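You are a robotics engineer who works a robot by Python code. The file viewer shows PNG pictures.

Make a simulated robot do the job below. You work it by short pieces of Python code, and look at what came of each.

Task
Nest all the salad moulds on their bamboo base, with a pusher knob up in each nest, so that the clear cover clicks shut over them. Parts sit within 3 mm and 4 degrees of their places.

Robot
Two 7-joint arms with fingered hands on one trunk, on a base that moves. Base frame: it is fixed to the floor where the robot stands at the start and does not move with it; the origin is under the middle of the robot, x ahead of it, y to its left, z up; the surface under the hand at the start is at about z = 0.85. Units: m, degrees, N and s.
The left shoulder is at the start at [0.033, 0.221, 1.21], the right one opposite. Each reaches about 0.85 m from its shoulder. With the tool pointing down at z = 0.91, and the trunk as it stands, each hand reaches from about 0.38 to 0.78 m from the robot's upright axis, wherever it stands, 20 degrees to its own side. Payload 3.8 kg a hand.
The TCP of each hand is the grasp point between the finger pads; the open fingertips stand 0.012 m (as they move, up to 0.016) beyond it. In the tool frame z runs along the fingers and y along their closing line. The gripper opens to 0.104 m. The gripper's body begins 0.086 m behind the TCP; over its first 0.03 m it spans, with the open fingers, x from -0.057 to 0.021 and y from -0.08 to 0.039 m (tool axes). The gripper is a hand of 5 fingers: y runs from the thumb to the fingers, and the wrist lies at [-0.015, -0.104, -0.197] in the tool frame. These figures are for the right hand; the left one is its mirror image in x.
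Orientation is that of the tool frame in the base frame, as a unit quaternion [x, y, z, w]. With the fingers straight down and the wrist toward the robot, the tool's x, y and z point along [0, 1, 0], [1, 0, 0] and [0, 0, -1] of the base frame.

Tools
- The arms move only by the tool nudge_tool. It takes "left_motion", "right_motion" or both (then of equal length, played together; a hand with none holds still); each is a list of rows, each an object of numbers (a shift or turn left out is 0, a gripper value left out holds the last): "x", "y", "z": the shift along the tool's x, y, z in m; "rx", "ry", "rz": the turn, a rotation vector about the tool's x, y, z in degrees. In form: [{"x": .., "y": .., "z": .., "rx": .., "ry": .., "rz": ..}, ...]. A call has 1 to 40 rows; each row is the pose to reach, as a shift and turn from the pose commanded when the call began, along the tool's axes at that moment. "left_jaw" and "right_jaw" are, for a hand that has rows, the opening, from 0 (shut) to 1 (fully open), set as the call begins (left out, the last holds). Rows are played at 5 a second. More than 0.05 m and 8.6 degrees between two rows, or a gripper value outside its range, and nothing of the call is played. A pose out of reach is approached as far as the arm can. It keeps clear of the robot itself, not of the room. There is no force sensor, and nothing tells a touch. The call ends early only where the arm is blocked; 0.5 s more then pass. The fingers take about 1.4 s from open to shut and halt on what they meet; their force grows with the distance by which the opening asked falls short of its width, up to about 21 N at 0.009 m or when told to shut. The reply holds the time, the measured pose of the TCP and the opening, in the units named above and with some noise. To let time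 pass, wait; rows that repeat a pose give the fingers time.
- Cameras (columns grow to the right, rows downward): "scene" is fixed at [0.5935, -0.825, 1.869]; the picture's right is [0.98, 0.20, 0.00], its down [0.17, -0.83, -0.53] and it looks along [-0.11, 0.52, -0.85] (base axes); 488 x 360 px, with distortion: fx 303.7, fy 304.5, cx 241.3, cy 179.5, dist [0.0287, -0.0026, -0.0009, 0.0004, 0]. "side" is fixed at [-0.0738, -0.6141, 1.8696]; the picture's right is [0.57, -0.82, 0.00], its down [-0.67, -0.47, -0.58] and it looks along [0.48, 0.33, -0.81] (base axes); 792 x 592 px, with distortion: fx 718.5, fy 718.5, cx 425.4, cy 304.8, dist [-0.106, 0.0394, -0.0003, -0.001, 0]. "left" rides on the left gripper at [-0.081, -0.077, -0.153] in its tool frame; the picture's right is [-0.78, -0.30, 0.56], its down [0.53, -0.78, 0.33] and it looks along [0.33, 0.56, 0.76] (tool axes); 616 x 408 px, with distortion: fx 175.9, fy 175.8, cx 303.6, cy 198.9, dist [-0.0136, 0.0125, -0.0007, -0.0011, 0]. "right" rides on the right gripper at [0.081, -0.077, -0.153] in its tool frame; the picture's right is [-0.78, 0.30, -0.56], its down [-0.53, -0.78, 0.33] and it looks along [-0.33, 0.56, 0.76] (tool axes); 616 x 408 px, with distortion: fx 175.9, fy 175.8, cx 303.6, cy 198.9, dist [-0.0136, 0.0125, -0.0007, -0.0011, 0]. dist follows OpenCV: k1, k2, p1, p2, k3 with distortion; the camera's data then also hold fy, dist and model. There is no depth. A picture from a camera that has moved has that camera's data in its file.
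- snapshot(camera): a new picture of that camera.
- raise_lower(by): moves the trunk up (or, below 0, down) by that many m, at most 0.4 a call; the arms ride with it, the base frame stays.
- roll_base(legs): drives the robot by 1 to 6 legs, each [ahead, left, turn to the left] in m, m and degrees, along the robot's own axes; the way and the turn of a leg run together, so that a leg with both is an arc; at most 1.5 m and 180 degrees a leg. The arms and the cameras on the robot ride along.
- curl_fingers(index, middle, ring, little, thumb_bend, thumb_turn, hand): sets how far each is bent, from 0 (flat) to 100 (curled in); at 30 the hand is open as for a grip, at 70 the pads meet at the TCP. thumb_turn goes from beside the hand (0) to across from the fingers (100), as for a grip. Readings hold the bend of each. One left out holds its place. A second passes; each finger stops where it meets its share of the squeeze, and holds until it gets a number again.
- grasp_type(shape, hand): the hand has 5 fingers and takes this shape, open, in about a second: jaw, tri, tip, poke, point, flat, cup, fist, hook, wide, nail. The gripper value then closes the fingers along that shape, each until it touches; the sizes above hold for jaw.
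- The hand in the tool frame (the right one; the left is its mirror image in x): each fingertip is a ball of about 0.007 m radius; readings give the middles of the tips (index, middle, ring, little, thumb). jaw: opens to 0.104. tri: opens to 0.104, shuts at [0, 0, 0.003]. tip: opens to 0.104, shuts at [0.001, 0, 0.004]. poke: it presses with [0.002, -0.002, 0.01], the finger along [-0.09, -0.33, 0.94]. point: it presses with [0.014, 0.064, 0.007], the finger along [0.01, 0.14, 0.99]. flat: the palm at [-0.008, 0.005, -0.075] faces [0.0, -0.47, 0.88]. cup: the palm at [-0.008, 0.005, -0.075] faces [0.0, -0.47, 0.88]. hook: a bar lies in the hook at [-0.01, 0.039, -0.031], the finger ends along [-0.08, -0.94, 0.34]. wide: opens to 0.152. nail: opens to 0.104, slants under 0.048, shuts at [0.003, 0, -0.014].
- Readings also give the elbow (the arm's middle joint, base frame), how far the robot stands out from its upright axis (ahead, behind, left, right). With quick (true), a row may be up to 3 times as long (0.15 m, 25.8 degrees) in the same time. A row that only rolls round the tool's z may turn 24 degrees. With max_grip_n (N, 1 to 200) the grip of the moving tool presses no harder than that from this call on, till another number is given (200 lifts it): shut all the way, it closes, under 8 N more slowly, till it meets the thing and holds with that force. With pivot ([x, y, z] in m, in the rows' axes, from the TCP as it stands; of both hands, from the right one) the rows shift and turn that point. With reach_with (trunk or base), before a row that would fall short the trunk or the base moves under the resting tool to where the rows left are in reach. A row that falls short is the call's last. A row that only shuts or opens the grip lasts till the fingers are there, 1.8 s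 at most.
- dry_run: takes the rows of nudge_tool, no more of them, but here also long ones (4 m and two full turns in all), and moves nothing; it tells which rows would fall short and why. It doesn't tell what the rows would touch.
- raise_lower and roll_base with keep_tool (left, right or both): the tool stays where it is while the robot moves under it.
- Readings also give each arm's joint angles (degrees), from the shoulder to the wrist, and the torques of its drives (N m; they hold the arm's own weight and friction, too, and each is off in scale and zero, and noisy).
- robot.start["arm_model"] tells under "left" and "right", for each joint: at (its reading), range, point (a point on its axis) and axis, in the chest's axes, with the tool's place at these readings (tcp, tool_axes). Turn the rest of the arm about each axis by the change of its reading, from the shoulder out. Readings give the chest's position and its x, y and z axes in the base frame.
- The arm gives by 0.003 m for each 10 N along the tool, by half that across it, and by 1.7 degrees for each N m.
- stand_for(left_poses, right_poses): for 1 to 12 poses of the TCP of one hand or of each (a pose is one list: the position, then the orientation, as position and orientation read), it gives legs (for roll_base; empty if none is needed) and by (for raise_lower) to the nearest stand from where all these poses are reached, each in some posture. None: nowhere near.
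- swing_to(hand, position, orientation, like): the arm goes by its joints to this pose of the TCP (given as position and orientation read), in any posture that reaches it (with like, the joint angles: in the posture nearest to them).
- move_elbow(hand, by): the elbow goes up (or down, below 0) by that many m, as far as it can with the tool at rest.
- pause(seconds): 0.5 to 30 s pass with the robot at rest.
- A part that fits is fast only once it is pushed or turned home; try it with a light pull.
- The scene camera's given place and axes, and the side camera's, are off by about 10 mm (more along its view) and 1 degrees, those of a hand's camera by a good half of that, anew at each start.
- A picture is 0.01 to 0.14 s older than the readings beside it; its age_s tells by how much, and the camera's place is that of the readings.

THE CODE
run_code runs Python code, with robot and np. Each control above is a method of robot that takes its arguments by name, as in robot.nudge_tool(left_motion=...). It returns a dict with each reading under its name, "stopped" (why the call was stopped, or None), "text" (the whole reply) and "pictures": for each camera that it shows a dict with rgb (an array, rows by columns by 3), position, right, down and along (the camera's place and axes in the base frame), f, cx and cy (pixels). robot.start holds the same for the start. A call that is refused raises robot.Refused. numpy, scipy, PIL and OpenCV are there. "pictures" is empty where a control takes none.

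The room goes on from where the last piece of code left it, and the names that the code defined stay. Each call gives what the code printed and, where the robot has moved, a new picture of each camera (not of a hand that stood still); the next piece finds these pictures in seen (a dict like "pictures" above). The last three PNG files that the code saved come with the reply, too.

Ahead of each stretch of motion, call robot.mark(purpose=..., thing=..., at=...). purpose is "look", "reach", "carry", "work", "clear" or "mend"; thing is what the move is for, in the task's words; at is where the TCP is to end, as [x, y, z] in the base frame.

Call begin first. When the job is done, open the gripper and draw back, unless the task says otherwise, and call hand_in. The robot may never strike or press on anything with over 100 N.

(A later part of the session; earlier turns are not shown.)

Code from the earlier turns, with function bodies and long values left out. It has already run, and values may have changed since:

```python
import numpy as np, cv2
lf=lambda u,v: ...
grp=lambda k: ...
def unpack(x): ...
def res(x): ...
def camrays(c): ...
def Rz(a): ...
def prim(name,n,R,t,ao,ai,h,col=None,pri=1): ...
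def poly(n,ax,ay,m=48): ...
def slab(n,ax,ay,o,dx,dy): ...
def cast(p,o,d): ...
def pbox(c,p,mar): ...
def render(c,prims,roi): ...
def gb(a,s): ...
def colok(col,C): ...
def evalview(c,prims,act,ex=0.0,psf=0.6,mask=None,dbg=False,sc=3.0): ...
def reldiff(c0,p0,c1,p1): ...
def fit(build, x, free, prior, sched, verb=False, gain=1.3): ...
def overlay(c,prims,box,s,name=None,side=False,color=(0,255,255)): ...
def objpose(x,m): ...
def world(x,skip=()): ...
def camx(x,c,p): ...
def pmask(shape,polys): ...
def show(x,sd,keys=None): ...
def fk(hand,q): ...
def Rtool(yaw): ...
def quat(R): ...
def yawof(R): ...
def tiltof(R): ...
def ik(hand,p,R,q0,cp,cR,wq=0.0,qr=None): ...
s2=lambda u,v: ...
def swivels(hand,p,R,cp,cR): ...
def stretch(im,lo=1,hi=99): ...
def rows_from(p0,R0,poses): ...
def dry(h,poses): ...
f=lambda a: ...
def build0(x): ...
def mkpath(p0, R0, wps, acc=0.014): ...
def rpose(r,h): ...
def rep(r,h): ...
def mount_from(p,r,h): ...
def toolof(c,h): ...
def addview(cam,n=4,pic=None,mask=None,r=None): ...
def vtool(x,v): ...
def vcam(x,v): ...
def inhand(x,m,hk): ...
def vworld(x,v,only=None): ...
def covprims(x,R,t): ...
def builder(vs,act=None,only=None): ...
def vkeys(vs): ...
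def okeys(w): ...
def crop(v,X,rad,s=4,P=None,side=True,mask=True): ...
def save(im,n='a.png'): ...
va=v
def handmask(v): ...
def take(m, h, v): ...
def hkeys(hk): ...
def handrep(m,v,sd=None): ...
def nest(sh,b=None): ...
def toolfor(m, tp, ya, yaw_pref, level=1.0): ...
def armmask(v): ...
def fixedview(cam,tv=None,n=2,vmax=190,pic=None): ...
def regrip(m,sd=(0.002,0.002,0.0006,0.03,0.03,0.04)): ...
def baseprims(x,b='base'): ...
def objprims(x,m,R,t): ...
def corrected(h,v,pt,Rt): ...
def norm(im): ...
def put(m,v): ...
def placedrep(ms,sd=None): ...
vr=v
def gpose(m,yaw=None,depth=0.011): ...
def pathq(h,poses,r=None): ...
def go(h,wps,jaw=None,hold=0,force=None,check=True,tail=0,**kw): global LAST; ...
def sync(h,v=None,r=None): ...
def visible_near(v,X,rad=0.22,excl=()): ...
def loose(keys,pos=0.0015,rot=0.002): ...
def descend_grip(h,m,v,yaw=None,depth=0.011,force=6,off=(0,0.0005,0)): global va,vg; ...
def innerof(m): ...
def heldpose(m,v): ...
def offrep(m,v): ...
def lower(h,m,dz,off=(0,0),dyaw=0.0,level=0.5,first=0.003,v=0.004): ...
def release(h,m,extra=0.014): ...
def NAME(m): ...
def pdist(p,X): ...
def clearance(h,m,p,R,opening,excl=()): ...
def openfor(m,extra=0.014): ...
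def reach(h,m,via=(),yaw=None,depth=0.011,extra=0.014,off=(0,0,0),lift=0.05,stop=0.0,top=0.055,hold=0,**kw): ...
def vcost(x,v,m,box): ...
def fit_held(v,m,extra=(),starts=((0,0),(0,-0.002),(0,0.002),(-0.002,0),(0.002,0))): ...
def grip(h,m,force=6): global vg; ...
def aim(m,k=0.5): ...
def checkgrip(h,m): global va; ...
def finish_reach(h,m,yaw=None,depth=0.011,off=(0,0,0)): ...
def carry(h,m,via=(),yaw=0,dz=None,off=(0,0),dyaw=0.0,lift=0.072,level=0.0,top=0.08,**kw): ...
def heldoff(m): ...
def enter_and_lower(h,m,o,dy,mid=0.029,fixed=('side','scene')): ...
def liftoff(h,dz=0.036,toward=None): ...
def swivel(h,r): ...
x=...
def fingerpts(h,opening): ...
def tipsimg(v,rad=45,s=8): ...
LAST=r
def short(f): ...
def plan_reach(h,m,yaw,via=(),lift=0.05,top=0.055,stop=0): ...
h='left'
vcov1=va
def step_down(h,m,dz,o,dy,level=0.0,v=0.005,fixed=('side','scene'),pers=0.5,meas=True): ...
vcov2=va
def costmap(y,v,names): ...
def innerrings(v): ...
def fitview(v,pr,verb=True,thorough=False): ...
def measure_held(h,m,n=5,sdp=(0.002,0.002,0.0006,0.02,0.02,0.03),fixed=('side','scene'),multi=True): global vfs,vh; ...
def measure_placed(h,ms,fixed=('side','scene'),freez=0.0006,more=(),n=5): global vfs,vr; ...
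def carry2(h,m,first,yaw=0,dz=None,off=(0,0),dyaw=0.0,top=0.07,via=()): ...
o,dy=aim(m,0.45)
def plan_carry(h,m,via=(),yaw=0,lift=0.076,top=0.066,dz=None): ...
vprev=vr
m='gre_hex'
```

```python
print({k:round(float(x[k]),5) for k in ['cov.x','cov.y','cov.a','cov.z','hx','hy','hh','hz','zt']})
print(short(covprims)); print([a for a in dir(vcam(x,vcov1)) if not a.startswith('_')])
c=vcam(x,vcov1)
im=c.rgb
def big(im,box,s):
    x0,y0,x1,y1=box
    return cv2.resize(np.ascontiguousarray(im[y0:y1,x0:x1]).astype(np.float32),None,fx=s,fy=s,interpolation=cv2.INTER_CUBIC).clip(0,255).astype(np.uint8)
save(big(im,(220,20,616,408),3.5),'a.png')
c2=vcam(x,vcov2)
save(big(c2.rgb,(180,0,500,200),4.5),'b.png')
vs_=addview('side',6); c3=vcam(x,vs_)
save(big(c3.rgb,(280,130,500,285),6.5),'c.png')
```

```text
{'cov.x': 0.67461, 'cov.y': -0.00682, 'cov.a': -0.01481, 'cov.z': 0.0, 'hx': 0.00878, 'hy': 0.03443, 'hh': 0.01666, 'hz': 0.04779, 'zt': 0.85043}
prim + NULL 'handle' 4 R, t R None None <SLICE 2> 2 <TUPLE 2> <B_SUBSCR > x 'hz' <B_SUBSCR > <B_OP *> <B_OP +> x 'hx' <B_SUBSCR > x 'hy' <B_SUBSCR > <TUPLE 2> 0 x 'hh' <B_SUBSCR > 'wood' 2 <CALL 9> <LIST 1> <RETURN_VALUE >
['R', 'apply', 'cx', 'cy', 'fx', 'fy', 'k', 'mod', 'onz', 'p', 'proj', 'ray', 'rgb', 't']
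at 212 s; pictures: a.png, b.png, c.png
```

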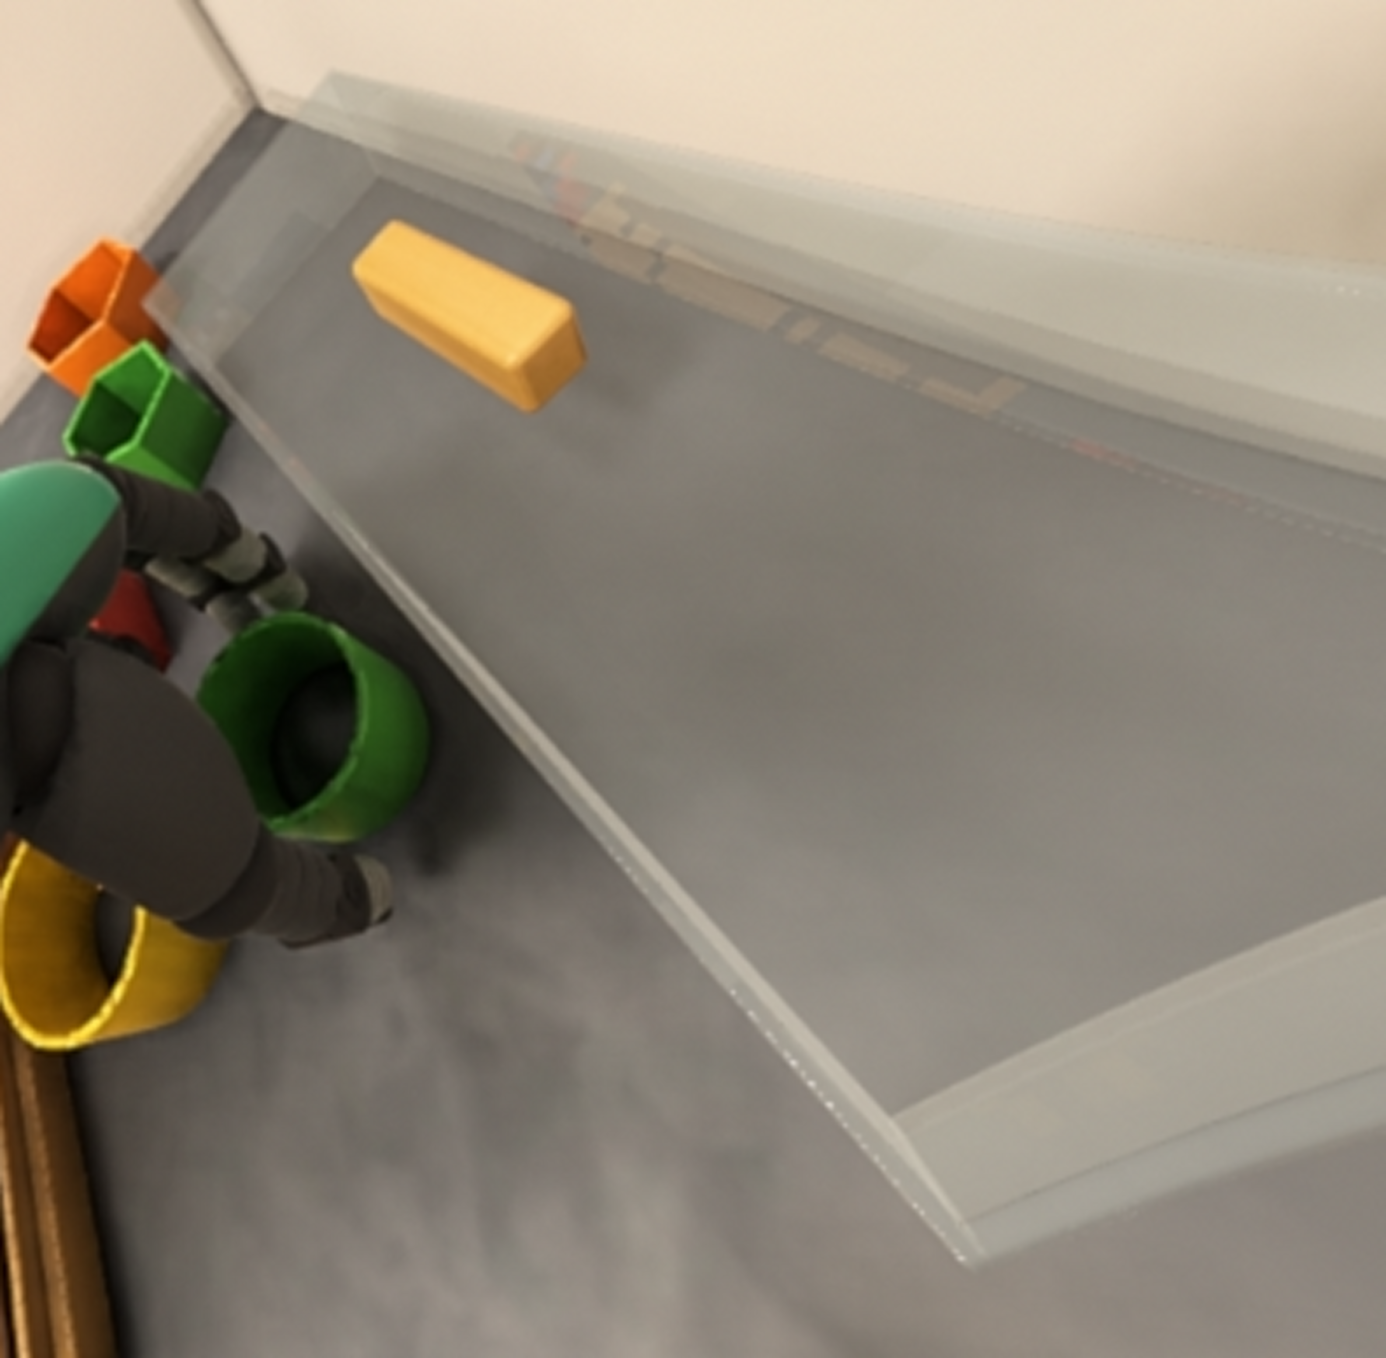

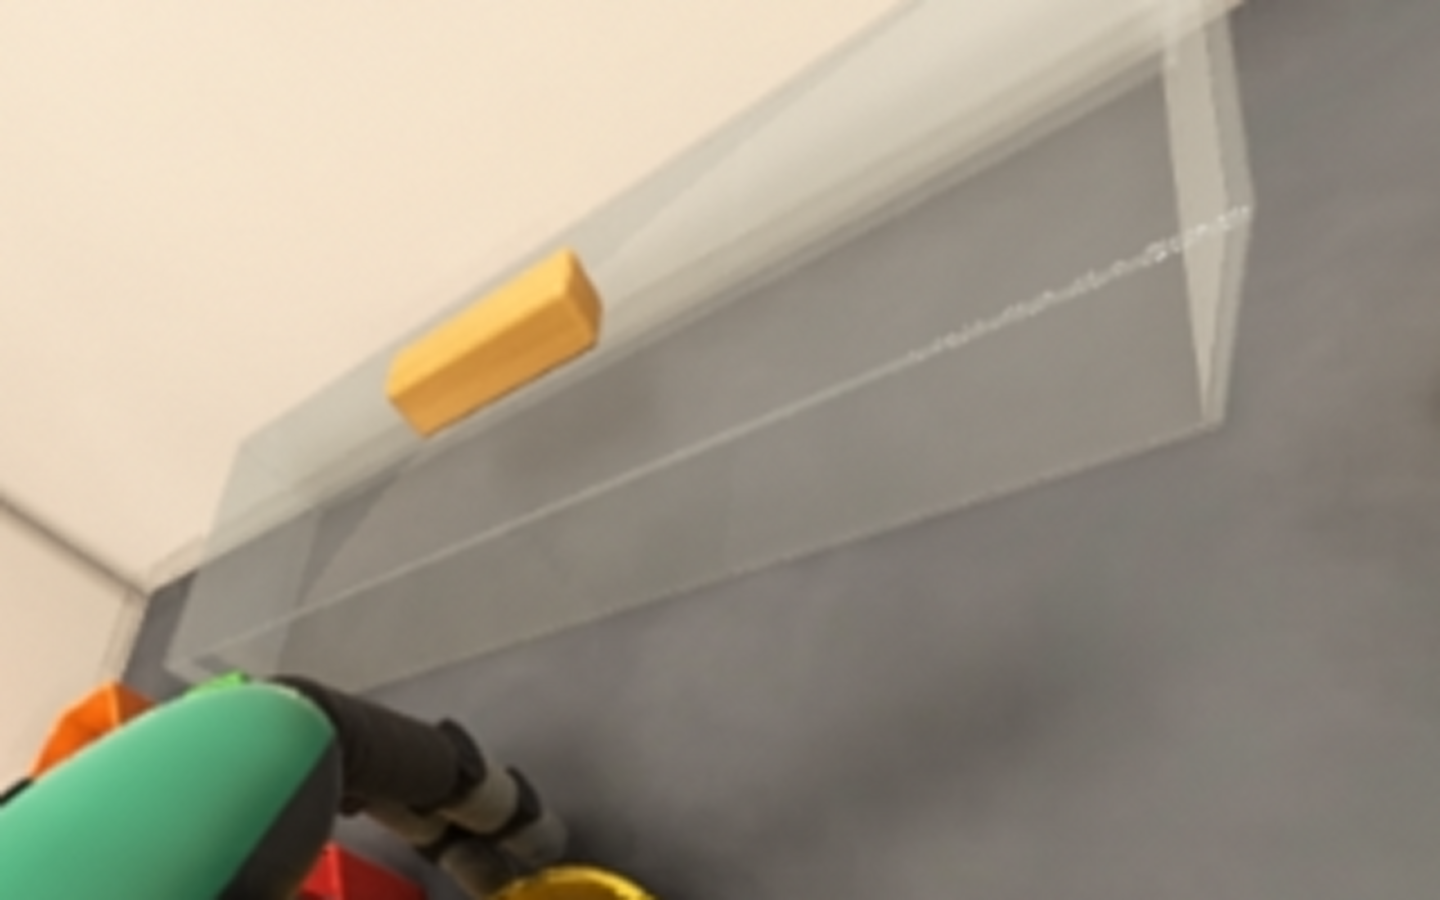

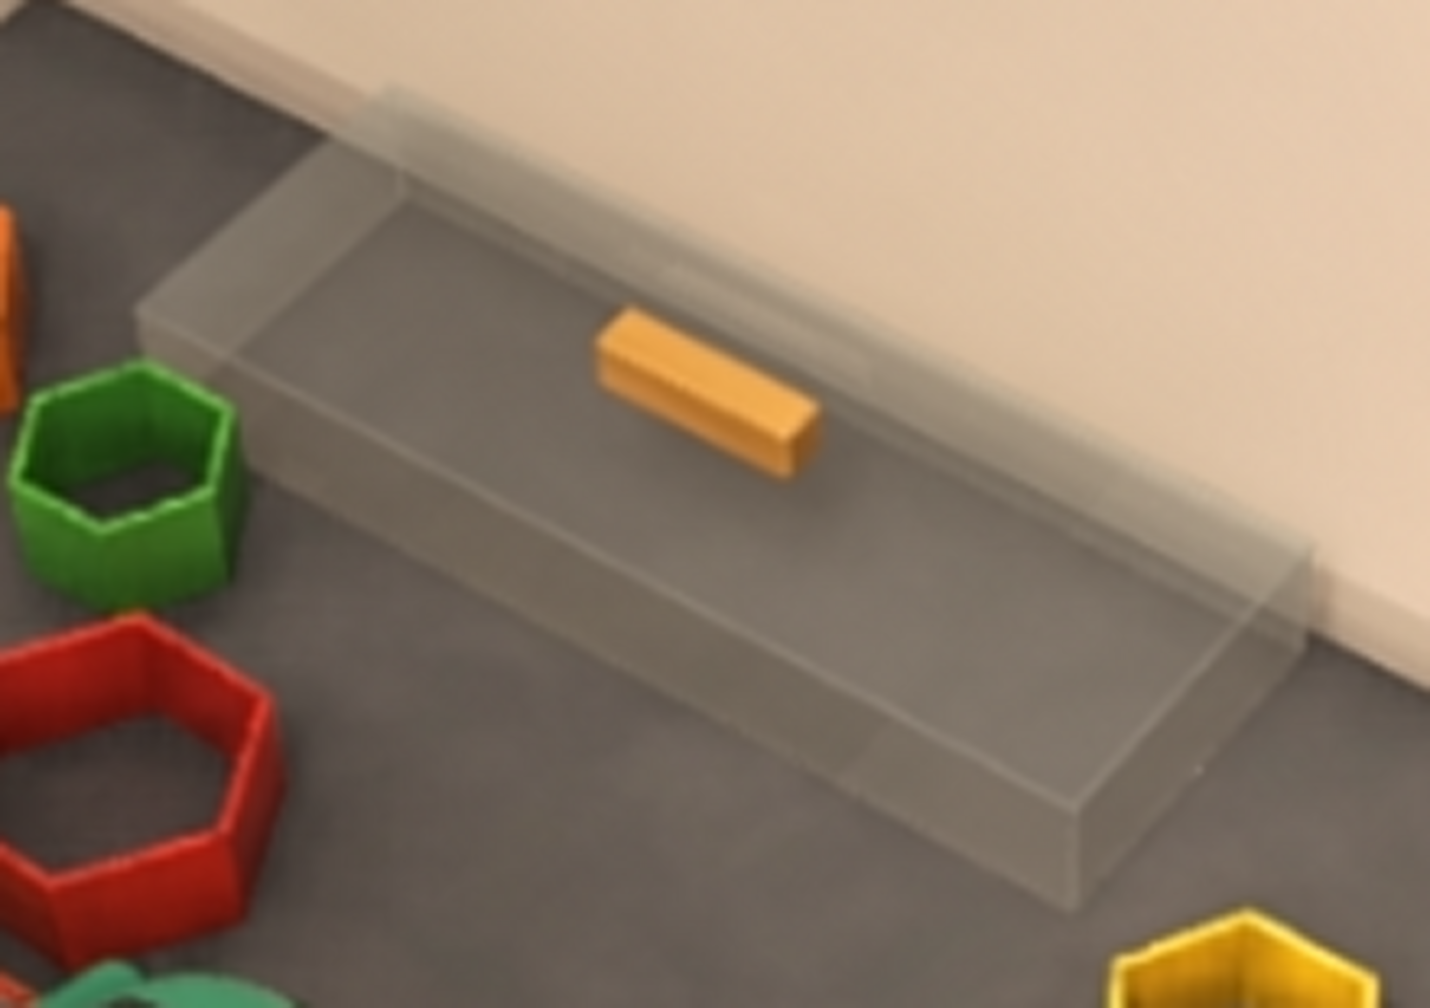

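```python
from scipy.optimize import least_squares
def un(p,o,s): return np.array([o[0]+(p[0]+0.5)/s-0.5,o[1]+(p[1]+0.5)/s-0.5])
OBS=[(vs_,(280,130),6.5,{(-1,1,1):(133,310),(1,1,1):(388,80),(1,-1,1):(1317,543),(-1,-1,1):(1075,812),(-1,-1,0):(1073,915),(1,-1,0):(1308,650)}),
     (vcov1,(220,20),3.5,{(-1,-1,1):(972,1272),(-1,1,1):(140,300),(1,1,1):(330,68)}),
     (vcov2,(180,0),4.5,{(-1,-1,1):(1256,207),(-1,-1,0):(1222,430),(-1,1,1):(163,667),(1,1,1):(240,440)})]
def corner(q,k): return np.array([q[0],q[1],x['zt']])+Rz(q[2])@np.array([k[0]*q[3],k[1]*q[4],k[2]*q[5]])
def pj(c,X):
    u=c.proj(np.atleast_2d(X)); 
    u=u[0] if isinstance(u,tuple) else u
    return np.asarray(u)[...,:2]
def resf(q):
    r=[]
    for v,o_,s,D in OBS:
        c=vcam(x,v)
        for k,p in D.items(): r+=list(pj(c,corner(q,k))[0]-un(p,o_,s))
    return np.array(r)
s=least_squares(resf,[x['cov.x'],x['cov.y'],x['cov.a'],0.06,0.168,0.048],x_scale=0.001)
print(np.round(s.x,5),np.degrees(s.x[2])); print(np.round(resf(s.x).reshape(-1,2),2))
qc=s.x
print({k:round(float(v),4) for k,v in x.items() if not any(ch in k for ch in '.#@') and not k.startswith('v')})
```

```text
[ 0.6742 -0.0068 -0.0164  0.0607  0.17    0.0458] -0.9406057090004478
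[[-0.28 -0.71]
 [ 0.39  0.08]
 [-0.37 -0.21]
 [-0.27 -0.45]
 [-0.42 -0.05]
 [-0.4  -0.06]
 [ 0.15  0.43]
 [ 0.15  0.31]
 [ 0.33 -0.03]
 [-0.69  0.36]
 [ 0.13 -0.52]
 [-0.04  0.16]
 [-0.01  0.4 ]]
{'zt': 0.8504, 'h': 0.0388, 'wall': 0.0027, 'a_blu': 0.0259, 'a_gre': 0.0304, 'a_yel': 0.0349, 'a_ora': 0.0395, 'a_red': 0.044, 'pa': 0.0217, 'pt': 0.0034, 'kr': 0.0079, 'kh': 0.0374, 'bx': 0.0637, 'by': 0.173, 'bh': 0.0157, 'lx': 0.0569, 'ly': 0.1661, 'lw': 0.0032, 'lh': 0.0075, 'ra': 0.0458, 'rw': 0.0026, 'rh': 0.0076, 'y_cir': 0.1102, 'y_sq': 0.007, 'y_hex': -0.1032, 'hx': 0.0088, 'hy': 0.0344, 'hh': 0.0167, 'hz': 0.0478, 'side0': -0.005, 'side1': 0.0025, 'side2': -0.0015, 'side3': 0.0038, 'side4': 0.0024, 'side5': 0.0096, 'scene0': -0.0007, 'scene1': 0.0049, 'scene2': 0.0073, 'scene3': -0.0048, 'scene4': -0.0053, 'scene5': -0.0077, 'left0': -0.0037, 'left1': 0.0059, 'left2': 0.0129, 'left3': -0.0034, 'left4': 0.0044, 'left5': -0.0019, 'right0': 0.0037, 'right1': -0.0017, 'right2': -0.0071, 'right3': 0.0042, 'right4': -0.0047, 'right5': 0.0091}
at 212 s; pictures: none, as the robot has not moved
```

```python
COV=dict(x=qc[0],y=qc[1],a=qc[2],hx=qc[3],hy=qc[4],h=qc[5])
def clear2(h,m,p,R,op):
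    F=fingerpts(h,op); X=F[:,:3]@R.T+p
    pc=prim('cover',4,Rz(COV['a']),[COV['x'],COV['y'],x['zt']],(COV['hx'],COV['hy']),0,COV['h'])
    d=(pdist(pc,X)-F[:,3]).min()
    return [(round(float(d)*1000,1),'COVER')]+[q for q in clearance(h,m,p,R,op) if q[1]!='cover']
m='gre_hex'
for depth in (0.011,0.009):
  for extra in (0.014,0.011):
    for off in ((0,0),(0.002,0),(0.002,-0.002),(0,-0.002)):
        p,R=gpose(m,60.3,depth); p=p+R@[off[0],off[1],0]
        print(depth,extra,off,clear2(h,m,p,R,openfor(m,extra)))
```

```text
0.011 0.014 (0, 0) [(4.5, 'COVER'), (6.8, 'ora_hex'), (12.7, 'red_hex')]
0.011 0.014 (0.002, 0) [(6.5, 'COVER'), (6.0, 'ora_hex'), (11.3, 'red_hex')]
0.011 0.014 (0.002, -0.002) [(6.5, 'COVER'), (7.7, 'ora_hex'), (10.2, 'red_hex')]
0.011 0.014 (0, -0.002) [(4.5, 'COVER'), (8.4, 'ora_hex'), (11.7, 'red_hex')]
0.011 0.011 (0, 0) [(4.5, 'COVER'), (7.4, 'ora_hex'), (13.6, 'red_hex')]
0.011 0.011 (0.002, 0) [(6.5, 'COVER'), (6.6, 'ora_hex'), (12.2, 'red_hex')]
0.011 0.011 (0.002, -0.002) [(6.3, 'COVER'), (8.4, 'ora_hex'), (11.0, 'red_hex')]
0.011 0.011 (0, -0.002) [(4.3, 'COVER'), (9.0, 'ora_hex'), (12.5, 'red_hex')]
0.009 0.014 (0, 0) [(4.5, 'COVER'), (7.2, 'ora_hex'), (13.6, 'red_hex')]
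0.009 0.014 (0.002, 0) [(6.5, 'COVER'), (6.4, 'ora_hex'), (12.2, 'red_hex')]
0.009 0.014 (0.002, -0.002) [(6.5, 'COVER'), (8.3, 'ora_hex'), (11.1, 'red_hex')]
0.009 0.014 (0, -0.002) [(4.5, 'COVER'), (9.0, 'ora_hex'), (12.6, 'red_hex')]
0.009 0.011 (0, 0) [(4.5, 'COVER'), (8.2, 'ora_hex'), (14.4, 'red_hex')]
0.009 0.011 (0.002, 0) [(6.5, 'COVER'), (7.5, 'ora_hex'), (13.1, 'red_hex')]
0.009 0.011 (0.002, -0.002) [(6.3, 'COVER'), (9.3, 'ora_hex'), (12.0, 'red_hex')]
0.009 0.011 (0, -0.002) [(4.3, 'COVER'), (9.9, 'ora_hex'), (13.4, 'red_hex')]
at 212 s; pictures: none, as the robot has not moved
```

```python
print(short(finish_reach))
r=reach(h,m,[],yaw=60.3,extra=0.013,off=(0.004,-0.001,0),lift=0.045,top=0.062,stop=0.03)
print(swivel(h,LAST))
to=checkgrip(h,m)
vcov3=va
p,Rt=vtool(x,va)
print(clear2(h,m,p-[0,0,0.03],Rt,openfor(m,0.013)))
save(crop(va,p+Rt@[0,0,0.04],70,5))
```

```text
gpose + NULL m, yaw depth <CALL 3> <UNPACK_SEQUENCE 2> ->pg, Rg pg, Rg np array + NULL|self off <CALL 1> <B_OP @> <B_OP +> ->pg corrected + NULL h va pg, Rg <CALL 4> <UNPACK_SEQUENCE 2> ->pc, Rc CMD h <B_SUBSCR > 0 <B_SUBSCR > ->cp 
 go + NULL h np array + NULL|self pc 0 <B_SUBSCR > pc 1 <B_SUBSCR > cp 2 <B_SUBSCR > 0.008 <B_OP -> <LIST 3> <CALL 1> Rc 0.008 0.003 <TUPLE 4> pc, Rc 0.012 0 <TUPLE 4> <LIST 2> <CALL 2> <RETURN_VALUE >
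clearance [(6.6, 'ora_hex'), (9.7, 'red_hex'), (10.3, 'cover')]
t=214.9 left stopped=None p=[0.5717 0.1344 0.9108] yaw=60.20 tilt=[-0.38  0.34] err_mm=[ 0.2 -1.  -0.9] err_deg=[-0.38  0.34 -0.1 ] w=0.0739 q=[26, 24, -19, 73, -5, -80, 72] elbow=[0.1834, 0.0945, 1.1236]
(33.5, 0.16)
  sync: actual-cmd mm [ 2.3 -2.2 -0.1] deg [-0.34  0.28  0.15]
  view shift [ 2.37  0.62  0.4   0.03 -0.06  0.07] obj shift [0.75 0.37 0.38] (1889, 5.6)
  in tool mm [-1.2  2.9 61. ]
[(5.3, 'COVER'), (7.8, 'ora_hex'), (11.8, 'red_hex')]
at 215 s; pictures: scene, left, side, a.png
```

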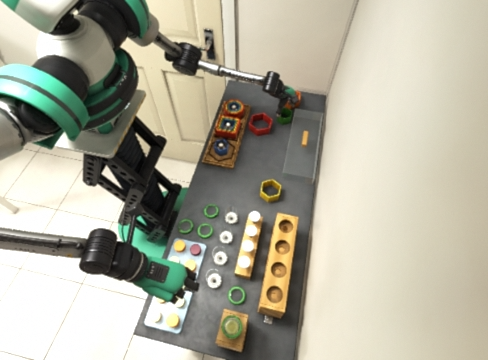

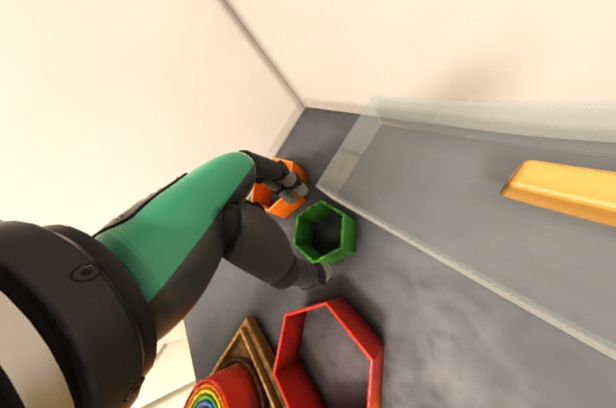

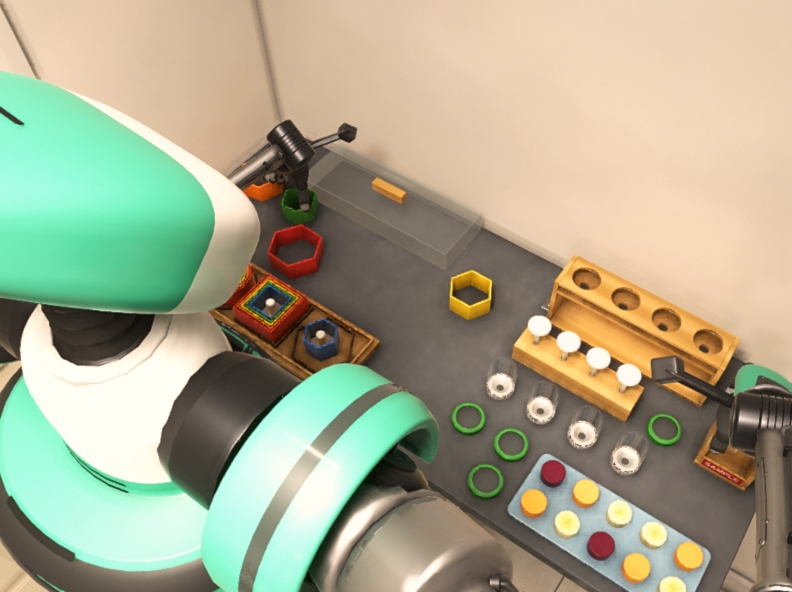

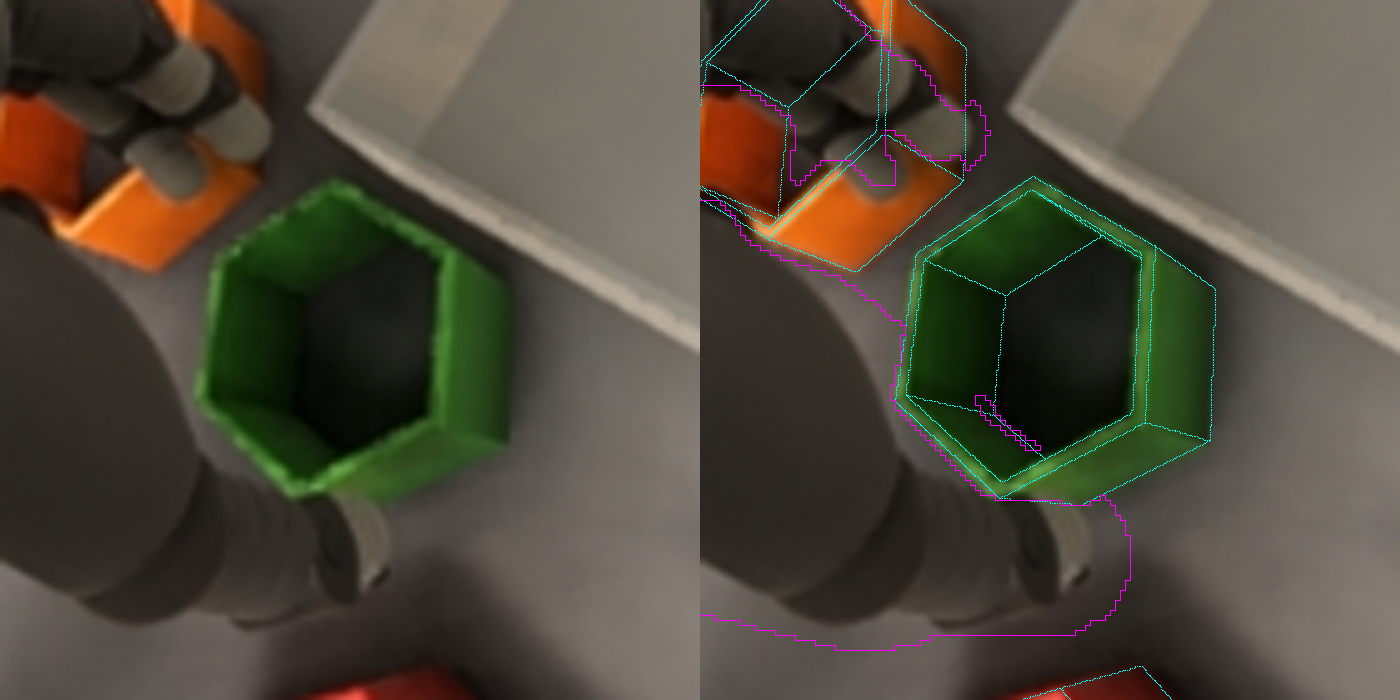

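```python
finish_reach(h,m,60.5,0.011,(0.0018,-0.0015,0))
to=checkgrip(h,m)
vcov4=va
if abs(to[0])<0.004 and abs(to[1]-0.001)<0.0045:
    grip(h,m,6)
measure_placed(None,['blu_hex'],more=[vprev])
```

```text
t=216.1 left stopped=None p=[0.5725 0.1349 0.8808] yaw=60.34 tilt=[-0.17 -0.19] err_mm=[ 0.8 -1.6 -1. ] err_deg=[-0.51  0.09 -0.01] w=0.0739 q=[25, 23, -20, 68, -7, -75, 74] elbow=[0.1796, 0.0855, 1.1211]
  sync: actual-cmd mm [ 1.7 -2.2 -0.2] deg [-0.49  0.1   0.18]
  view shift [ 1.95 -0.34  0.34  0.   -0.1   0.1 ] obj shift [0.24 0.25 0.09] (1489, 4.6)
  in tool mm [-1.9  2.4 31.1]
t=217.6 left stopped=None p=[0.5723 0.1352 0.8811] yaw=60.34 tilt=[-0.17 -0.19] err_mm=[ 0.4 -0.9 -0.6] err_deg=[-0.46  0.07  0.01] w=0.0571 q=[25, 23, -20, 68, -7, -75, 74] elbow=[0.1828, 0.085, 1.122]
   [[-0.0091, 0.0362, 0.0041], [0.0094, 0.036, 0.004], [0.0252, -0.0067, -0.0598], [0.0358, -0.0081, -0.0653], [0.0, -0.0359, 0.0027]]
  starts: cost [74, 8, 143, 135, 62, 123, 0, 134, 204] pick 6 spread mm [0.1 0.4]
gre_hex in hand mm [-2.42  3.3  30.59] rot [-0.38  0.23  0.13] | world [0.5771 0.1358 0.8513] yaw 0.61 lean(x,y) [-0.02 -0.45] 
  blu_hex off mm (0.20, -0.02) z 1.28 yaw 0.15 sd [0.3  0.23 0.51]
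   [[(842, 2.7)], [(375, 3.5)], [(590, 3.5)]]
at 218 s; pictures: scene, left, side, a.png, b.png
```

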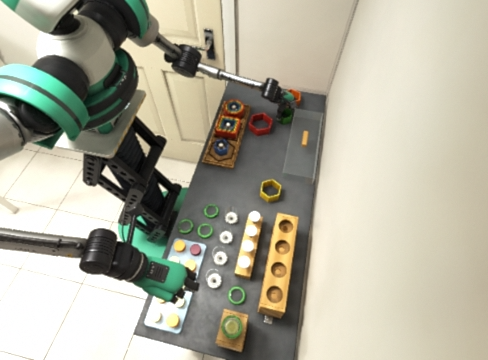

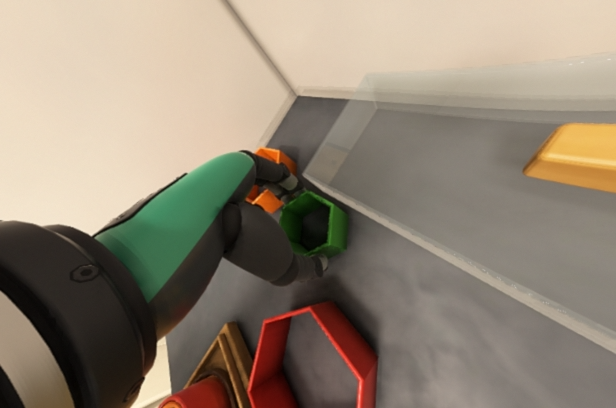

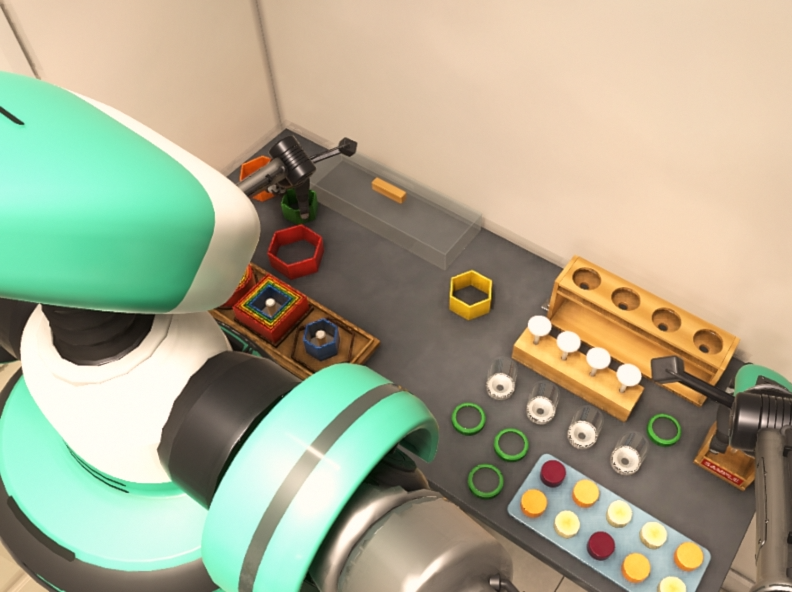

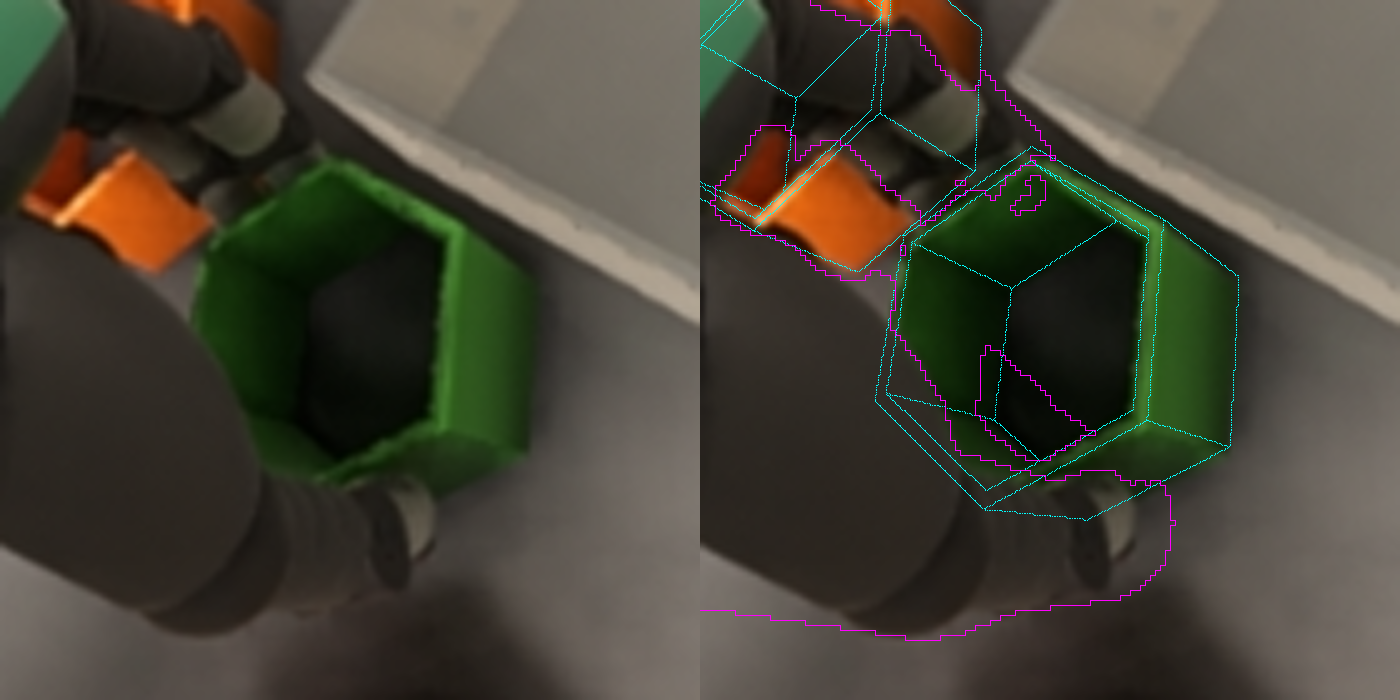

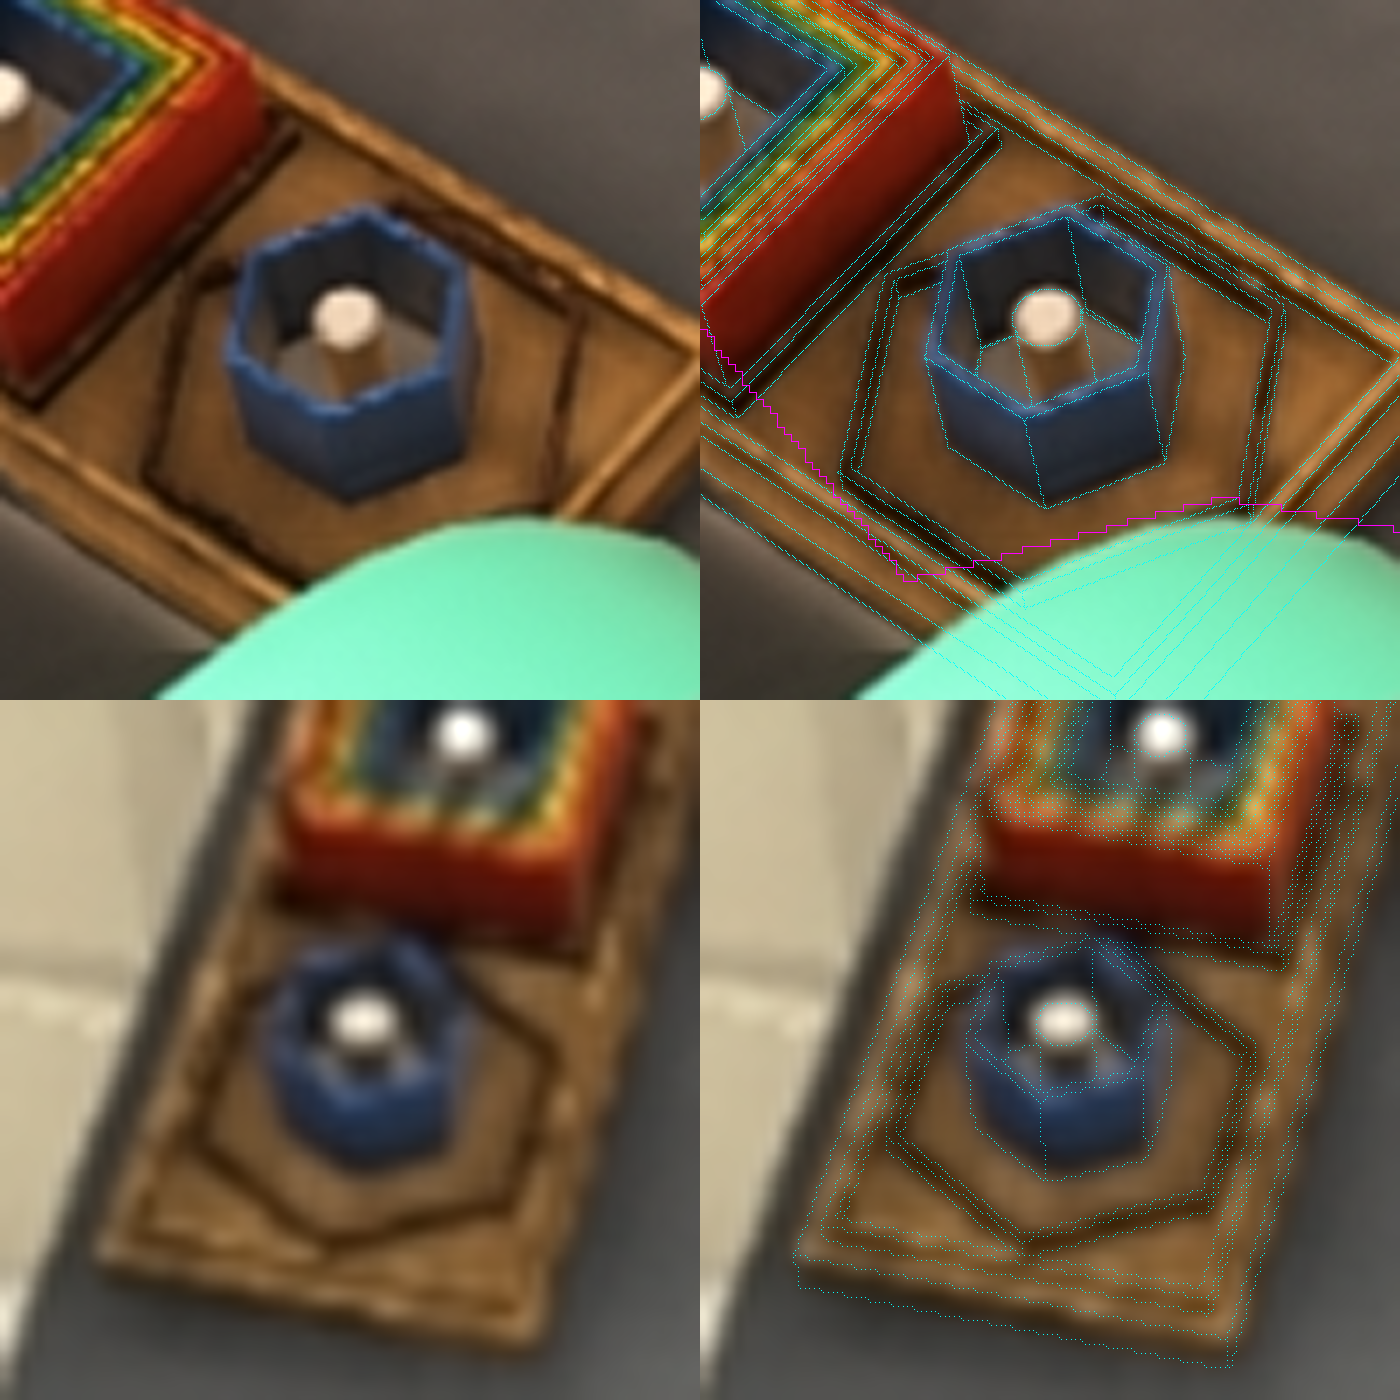

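```python
o,dy=aim(m,0.5); print(o,dy)
r=carry(h,m,[],yaw=0,off=o,dyaw=dy,lift=0.08,top=0.072)
print(swivel(h,LAST))
measure_held(h,m)
```

```text
(np.float64(0.00010153540093693625), np.float64(-8.811829170868313e-06)) 0.07400674124671071
  to [ 0.3492 -0.1029  0.9426] -0.82
t=221.4 left stopped=None p=[ 0.349  -0.1038  0.9426] yaw=-0.57 tilt=[-0.08  0.08] err_mm=[-0.2 -0.9 -0. ] err_deg=[-0.08  0.08  0.26] w=0.0565 q=[-9, 41, -36, 133, -3, -74, 53] elbow=[0.0306, 0.163, 1.1229]
(38.0, 0.27)
  view starts cost [0, 13] pick 0 xy mm [(-1.4, 1.7), (-1.4, 1.7)]
  starts: cost [5, 1, 18, 477, 1, 6, 0, 161, 1] pick 6 spread mm [0.1 0.1]
gre_hex in hand mm [-2.12  2.39 30.59] rot [-0.49  0.05  0.07] | world [ 0.3496 -0.105   0.9125] yaw -60.36 lean(x,y) [-0.58 -0.2 ] sd [0.47 0.61 0.5  0.66 0.57 0.55]
  bottom off nest mm [-2.73  0.38 45.18] yaw 0.46 lean [-0.58 -0.2 ]
  sync: actual-cmd mm [-1.8  0.1  0.3] deg [-0.06  0.    0.32]
at 221 s; pictures: scene, left, side, a.png
```

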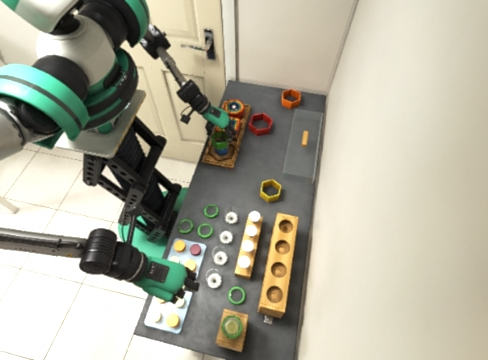

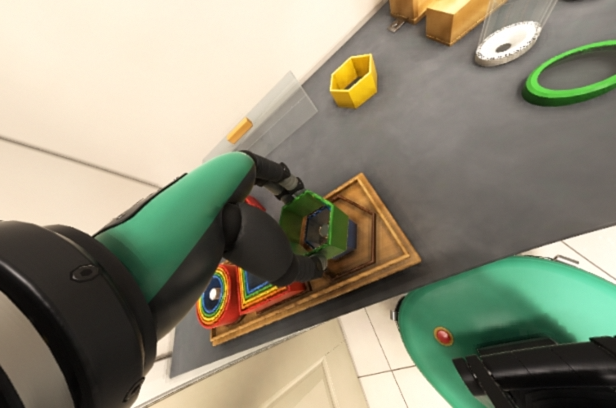

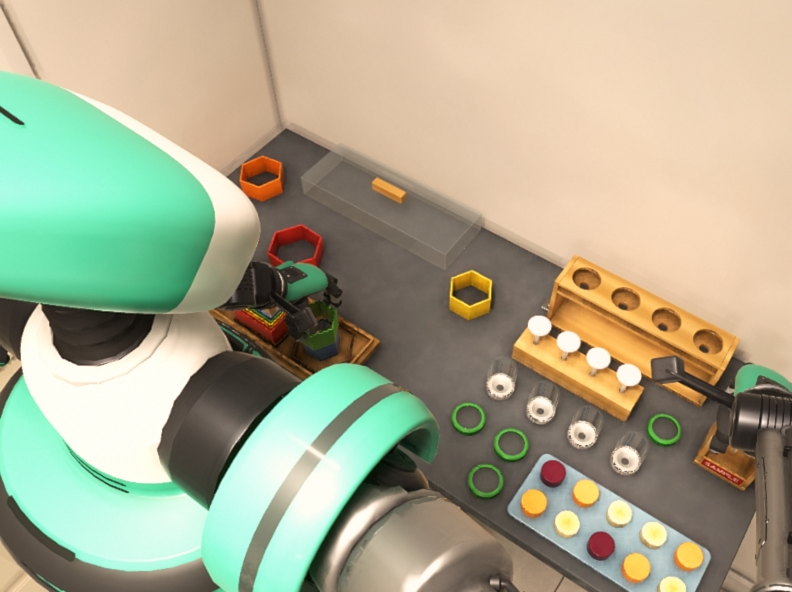

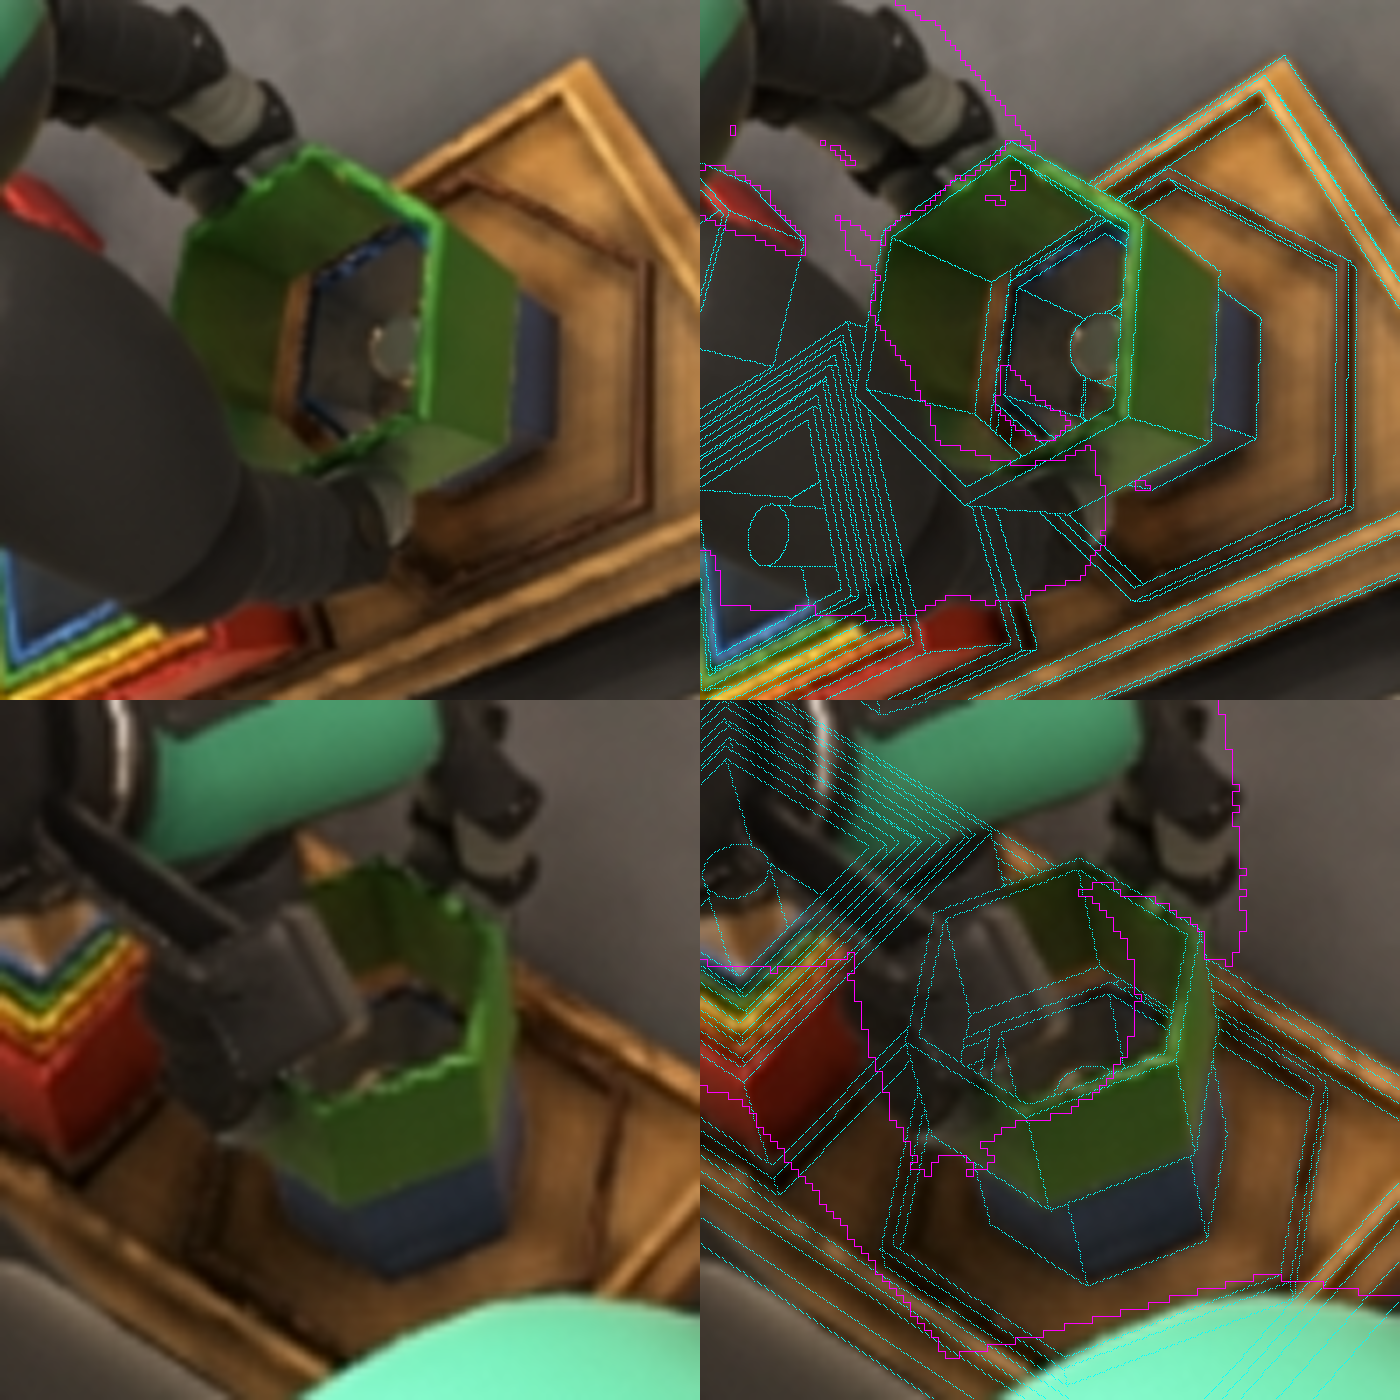

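```python
ok=step_down(h,m,0.027,(o[0]-0.0002,o[1]),dy,pers=0.6)
if ok: ok=step_down(h,m,0.0,(0,0),0,v=0.004,pers=0.7)
```

```text
residual [-1.82  0.13  0.34] usual [-1.28  0.79  0.45]
  move mm [  2.43  -0.64 -18.18] deg [ 0.    0.   -0.38]
t=222.9 left stopped=None p=[ 0.3514 -0.1038  0.9259] yaw=-1.13 tilt=[-0.16  0.16] err_mm=[-0.1 -0.2  1.4] err_deg=[-0.14  0.16  0.07] w=0.0565 q=[-9, 40, -37, 130, -4, -71, 53] elbow=[0.0292, 0.1553, 1.1236]
  view starts cost [0, 5] pick 0 xy mm [(-1.2, 1.7), (-1.1, 1.7)]
gre_hex in hand mm [-2.15  2.28 30.6 ] rot [-0.38  0.08 -0.02] | world [ 0.3524 -0.106   0.8944] yaw -60.75 lean(x,y) [-0.59 -0.26] sd [0.45 0.65 0.83 0.59 0.54 0.42]
  bottom off nest mm [ 0.11 -0.59 27.15] yaw 0.06 lean [-0.59 -0.26]
  sync: actual-cmd mm [-1.3 -0.1  0.4] deg [-0.01 -0.12  0.21]
free [ 0.11 -0.59 27.15]
  residual [-1.28 -0.14  0.44] usual [-1.21  0.82  0.44]
  move mm [ -0.12   0.3  -27.15] deg [-0.   -0.   -0.06]
t=224.4 left stopped=None p=[ 0.3526 -0.1031  0.8976] yaw=-1.13 tilt=[-0.24  0.08] err_mm=[1.3 0.2 0.2] err_deg=[-0.2   0.08  0.12] w=0.0567 q=[-10, 40, -38, 125, -6, -67, 54] elbow=[0.0249, 0.1514, 1.1169]
  view starts cost [0, 50] pick 0 xy mm [(-1.8, 0.9), (-1.7, 0.9)]
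gre_hex in hand mm [-1.8   2.36 30.67] rot [-0.31 -0.02 -0.06] | world [ 0.3528 -0.1045  0.8673] yaw -60.71 lean(x,y) [-0.49 -0.1 ] sd [0.55 0.69 1.17 0.69 0.7  0.48]
  bottom off nest mm [0.43 0.85 0.02] yaw 0.10 lean [-0.49 -0.1 ]
  sync: actual-cmd mm [-0.9  0.7  0.4] deg [-0.05 -0.09  0.26]
free [0.43 0.85 0.02]
at 224 s; pictures: scene, left, side, a.png
```

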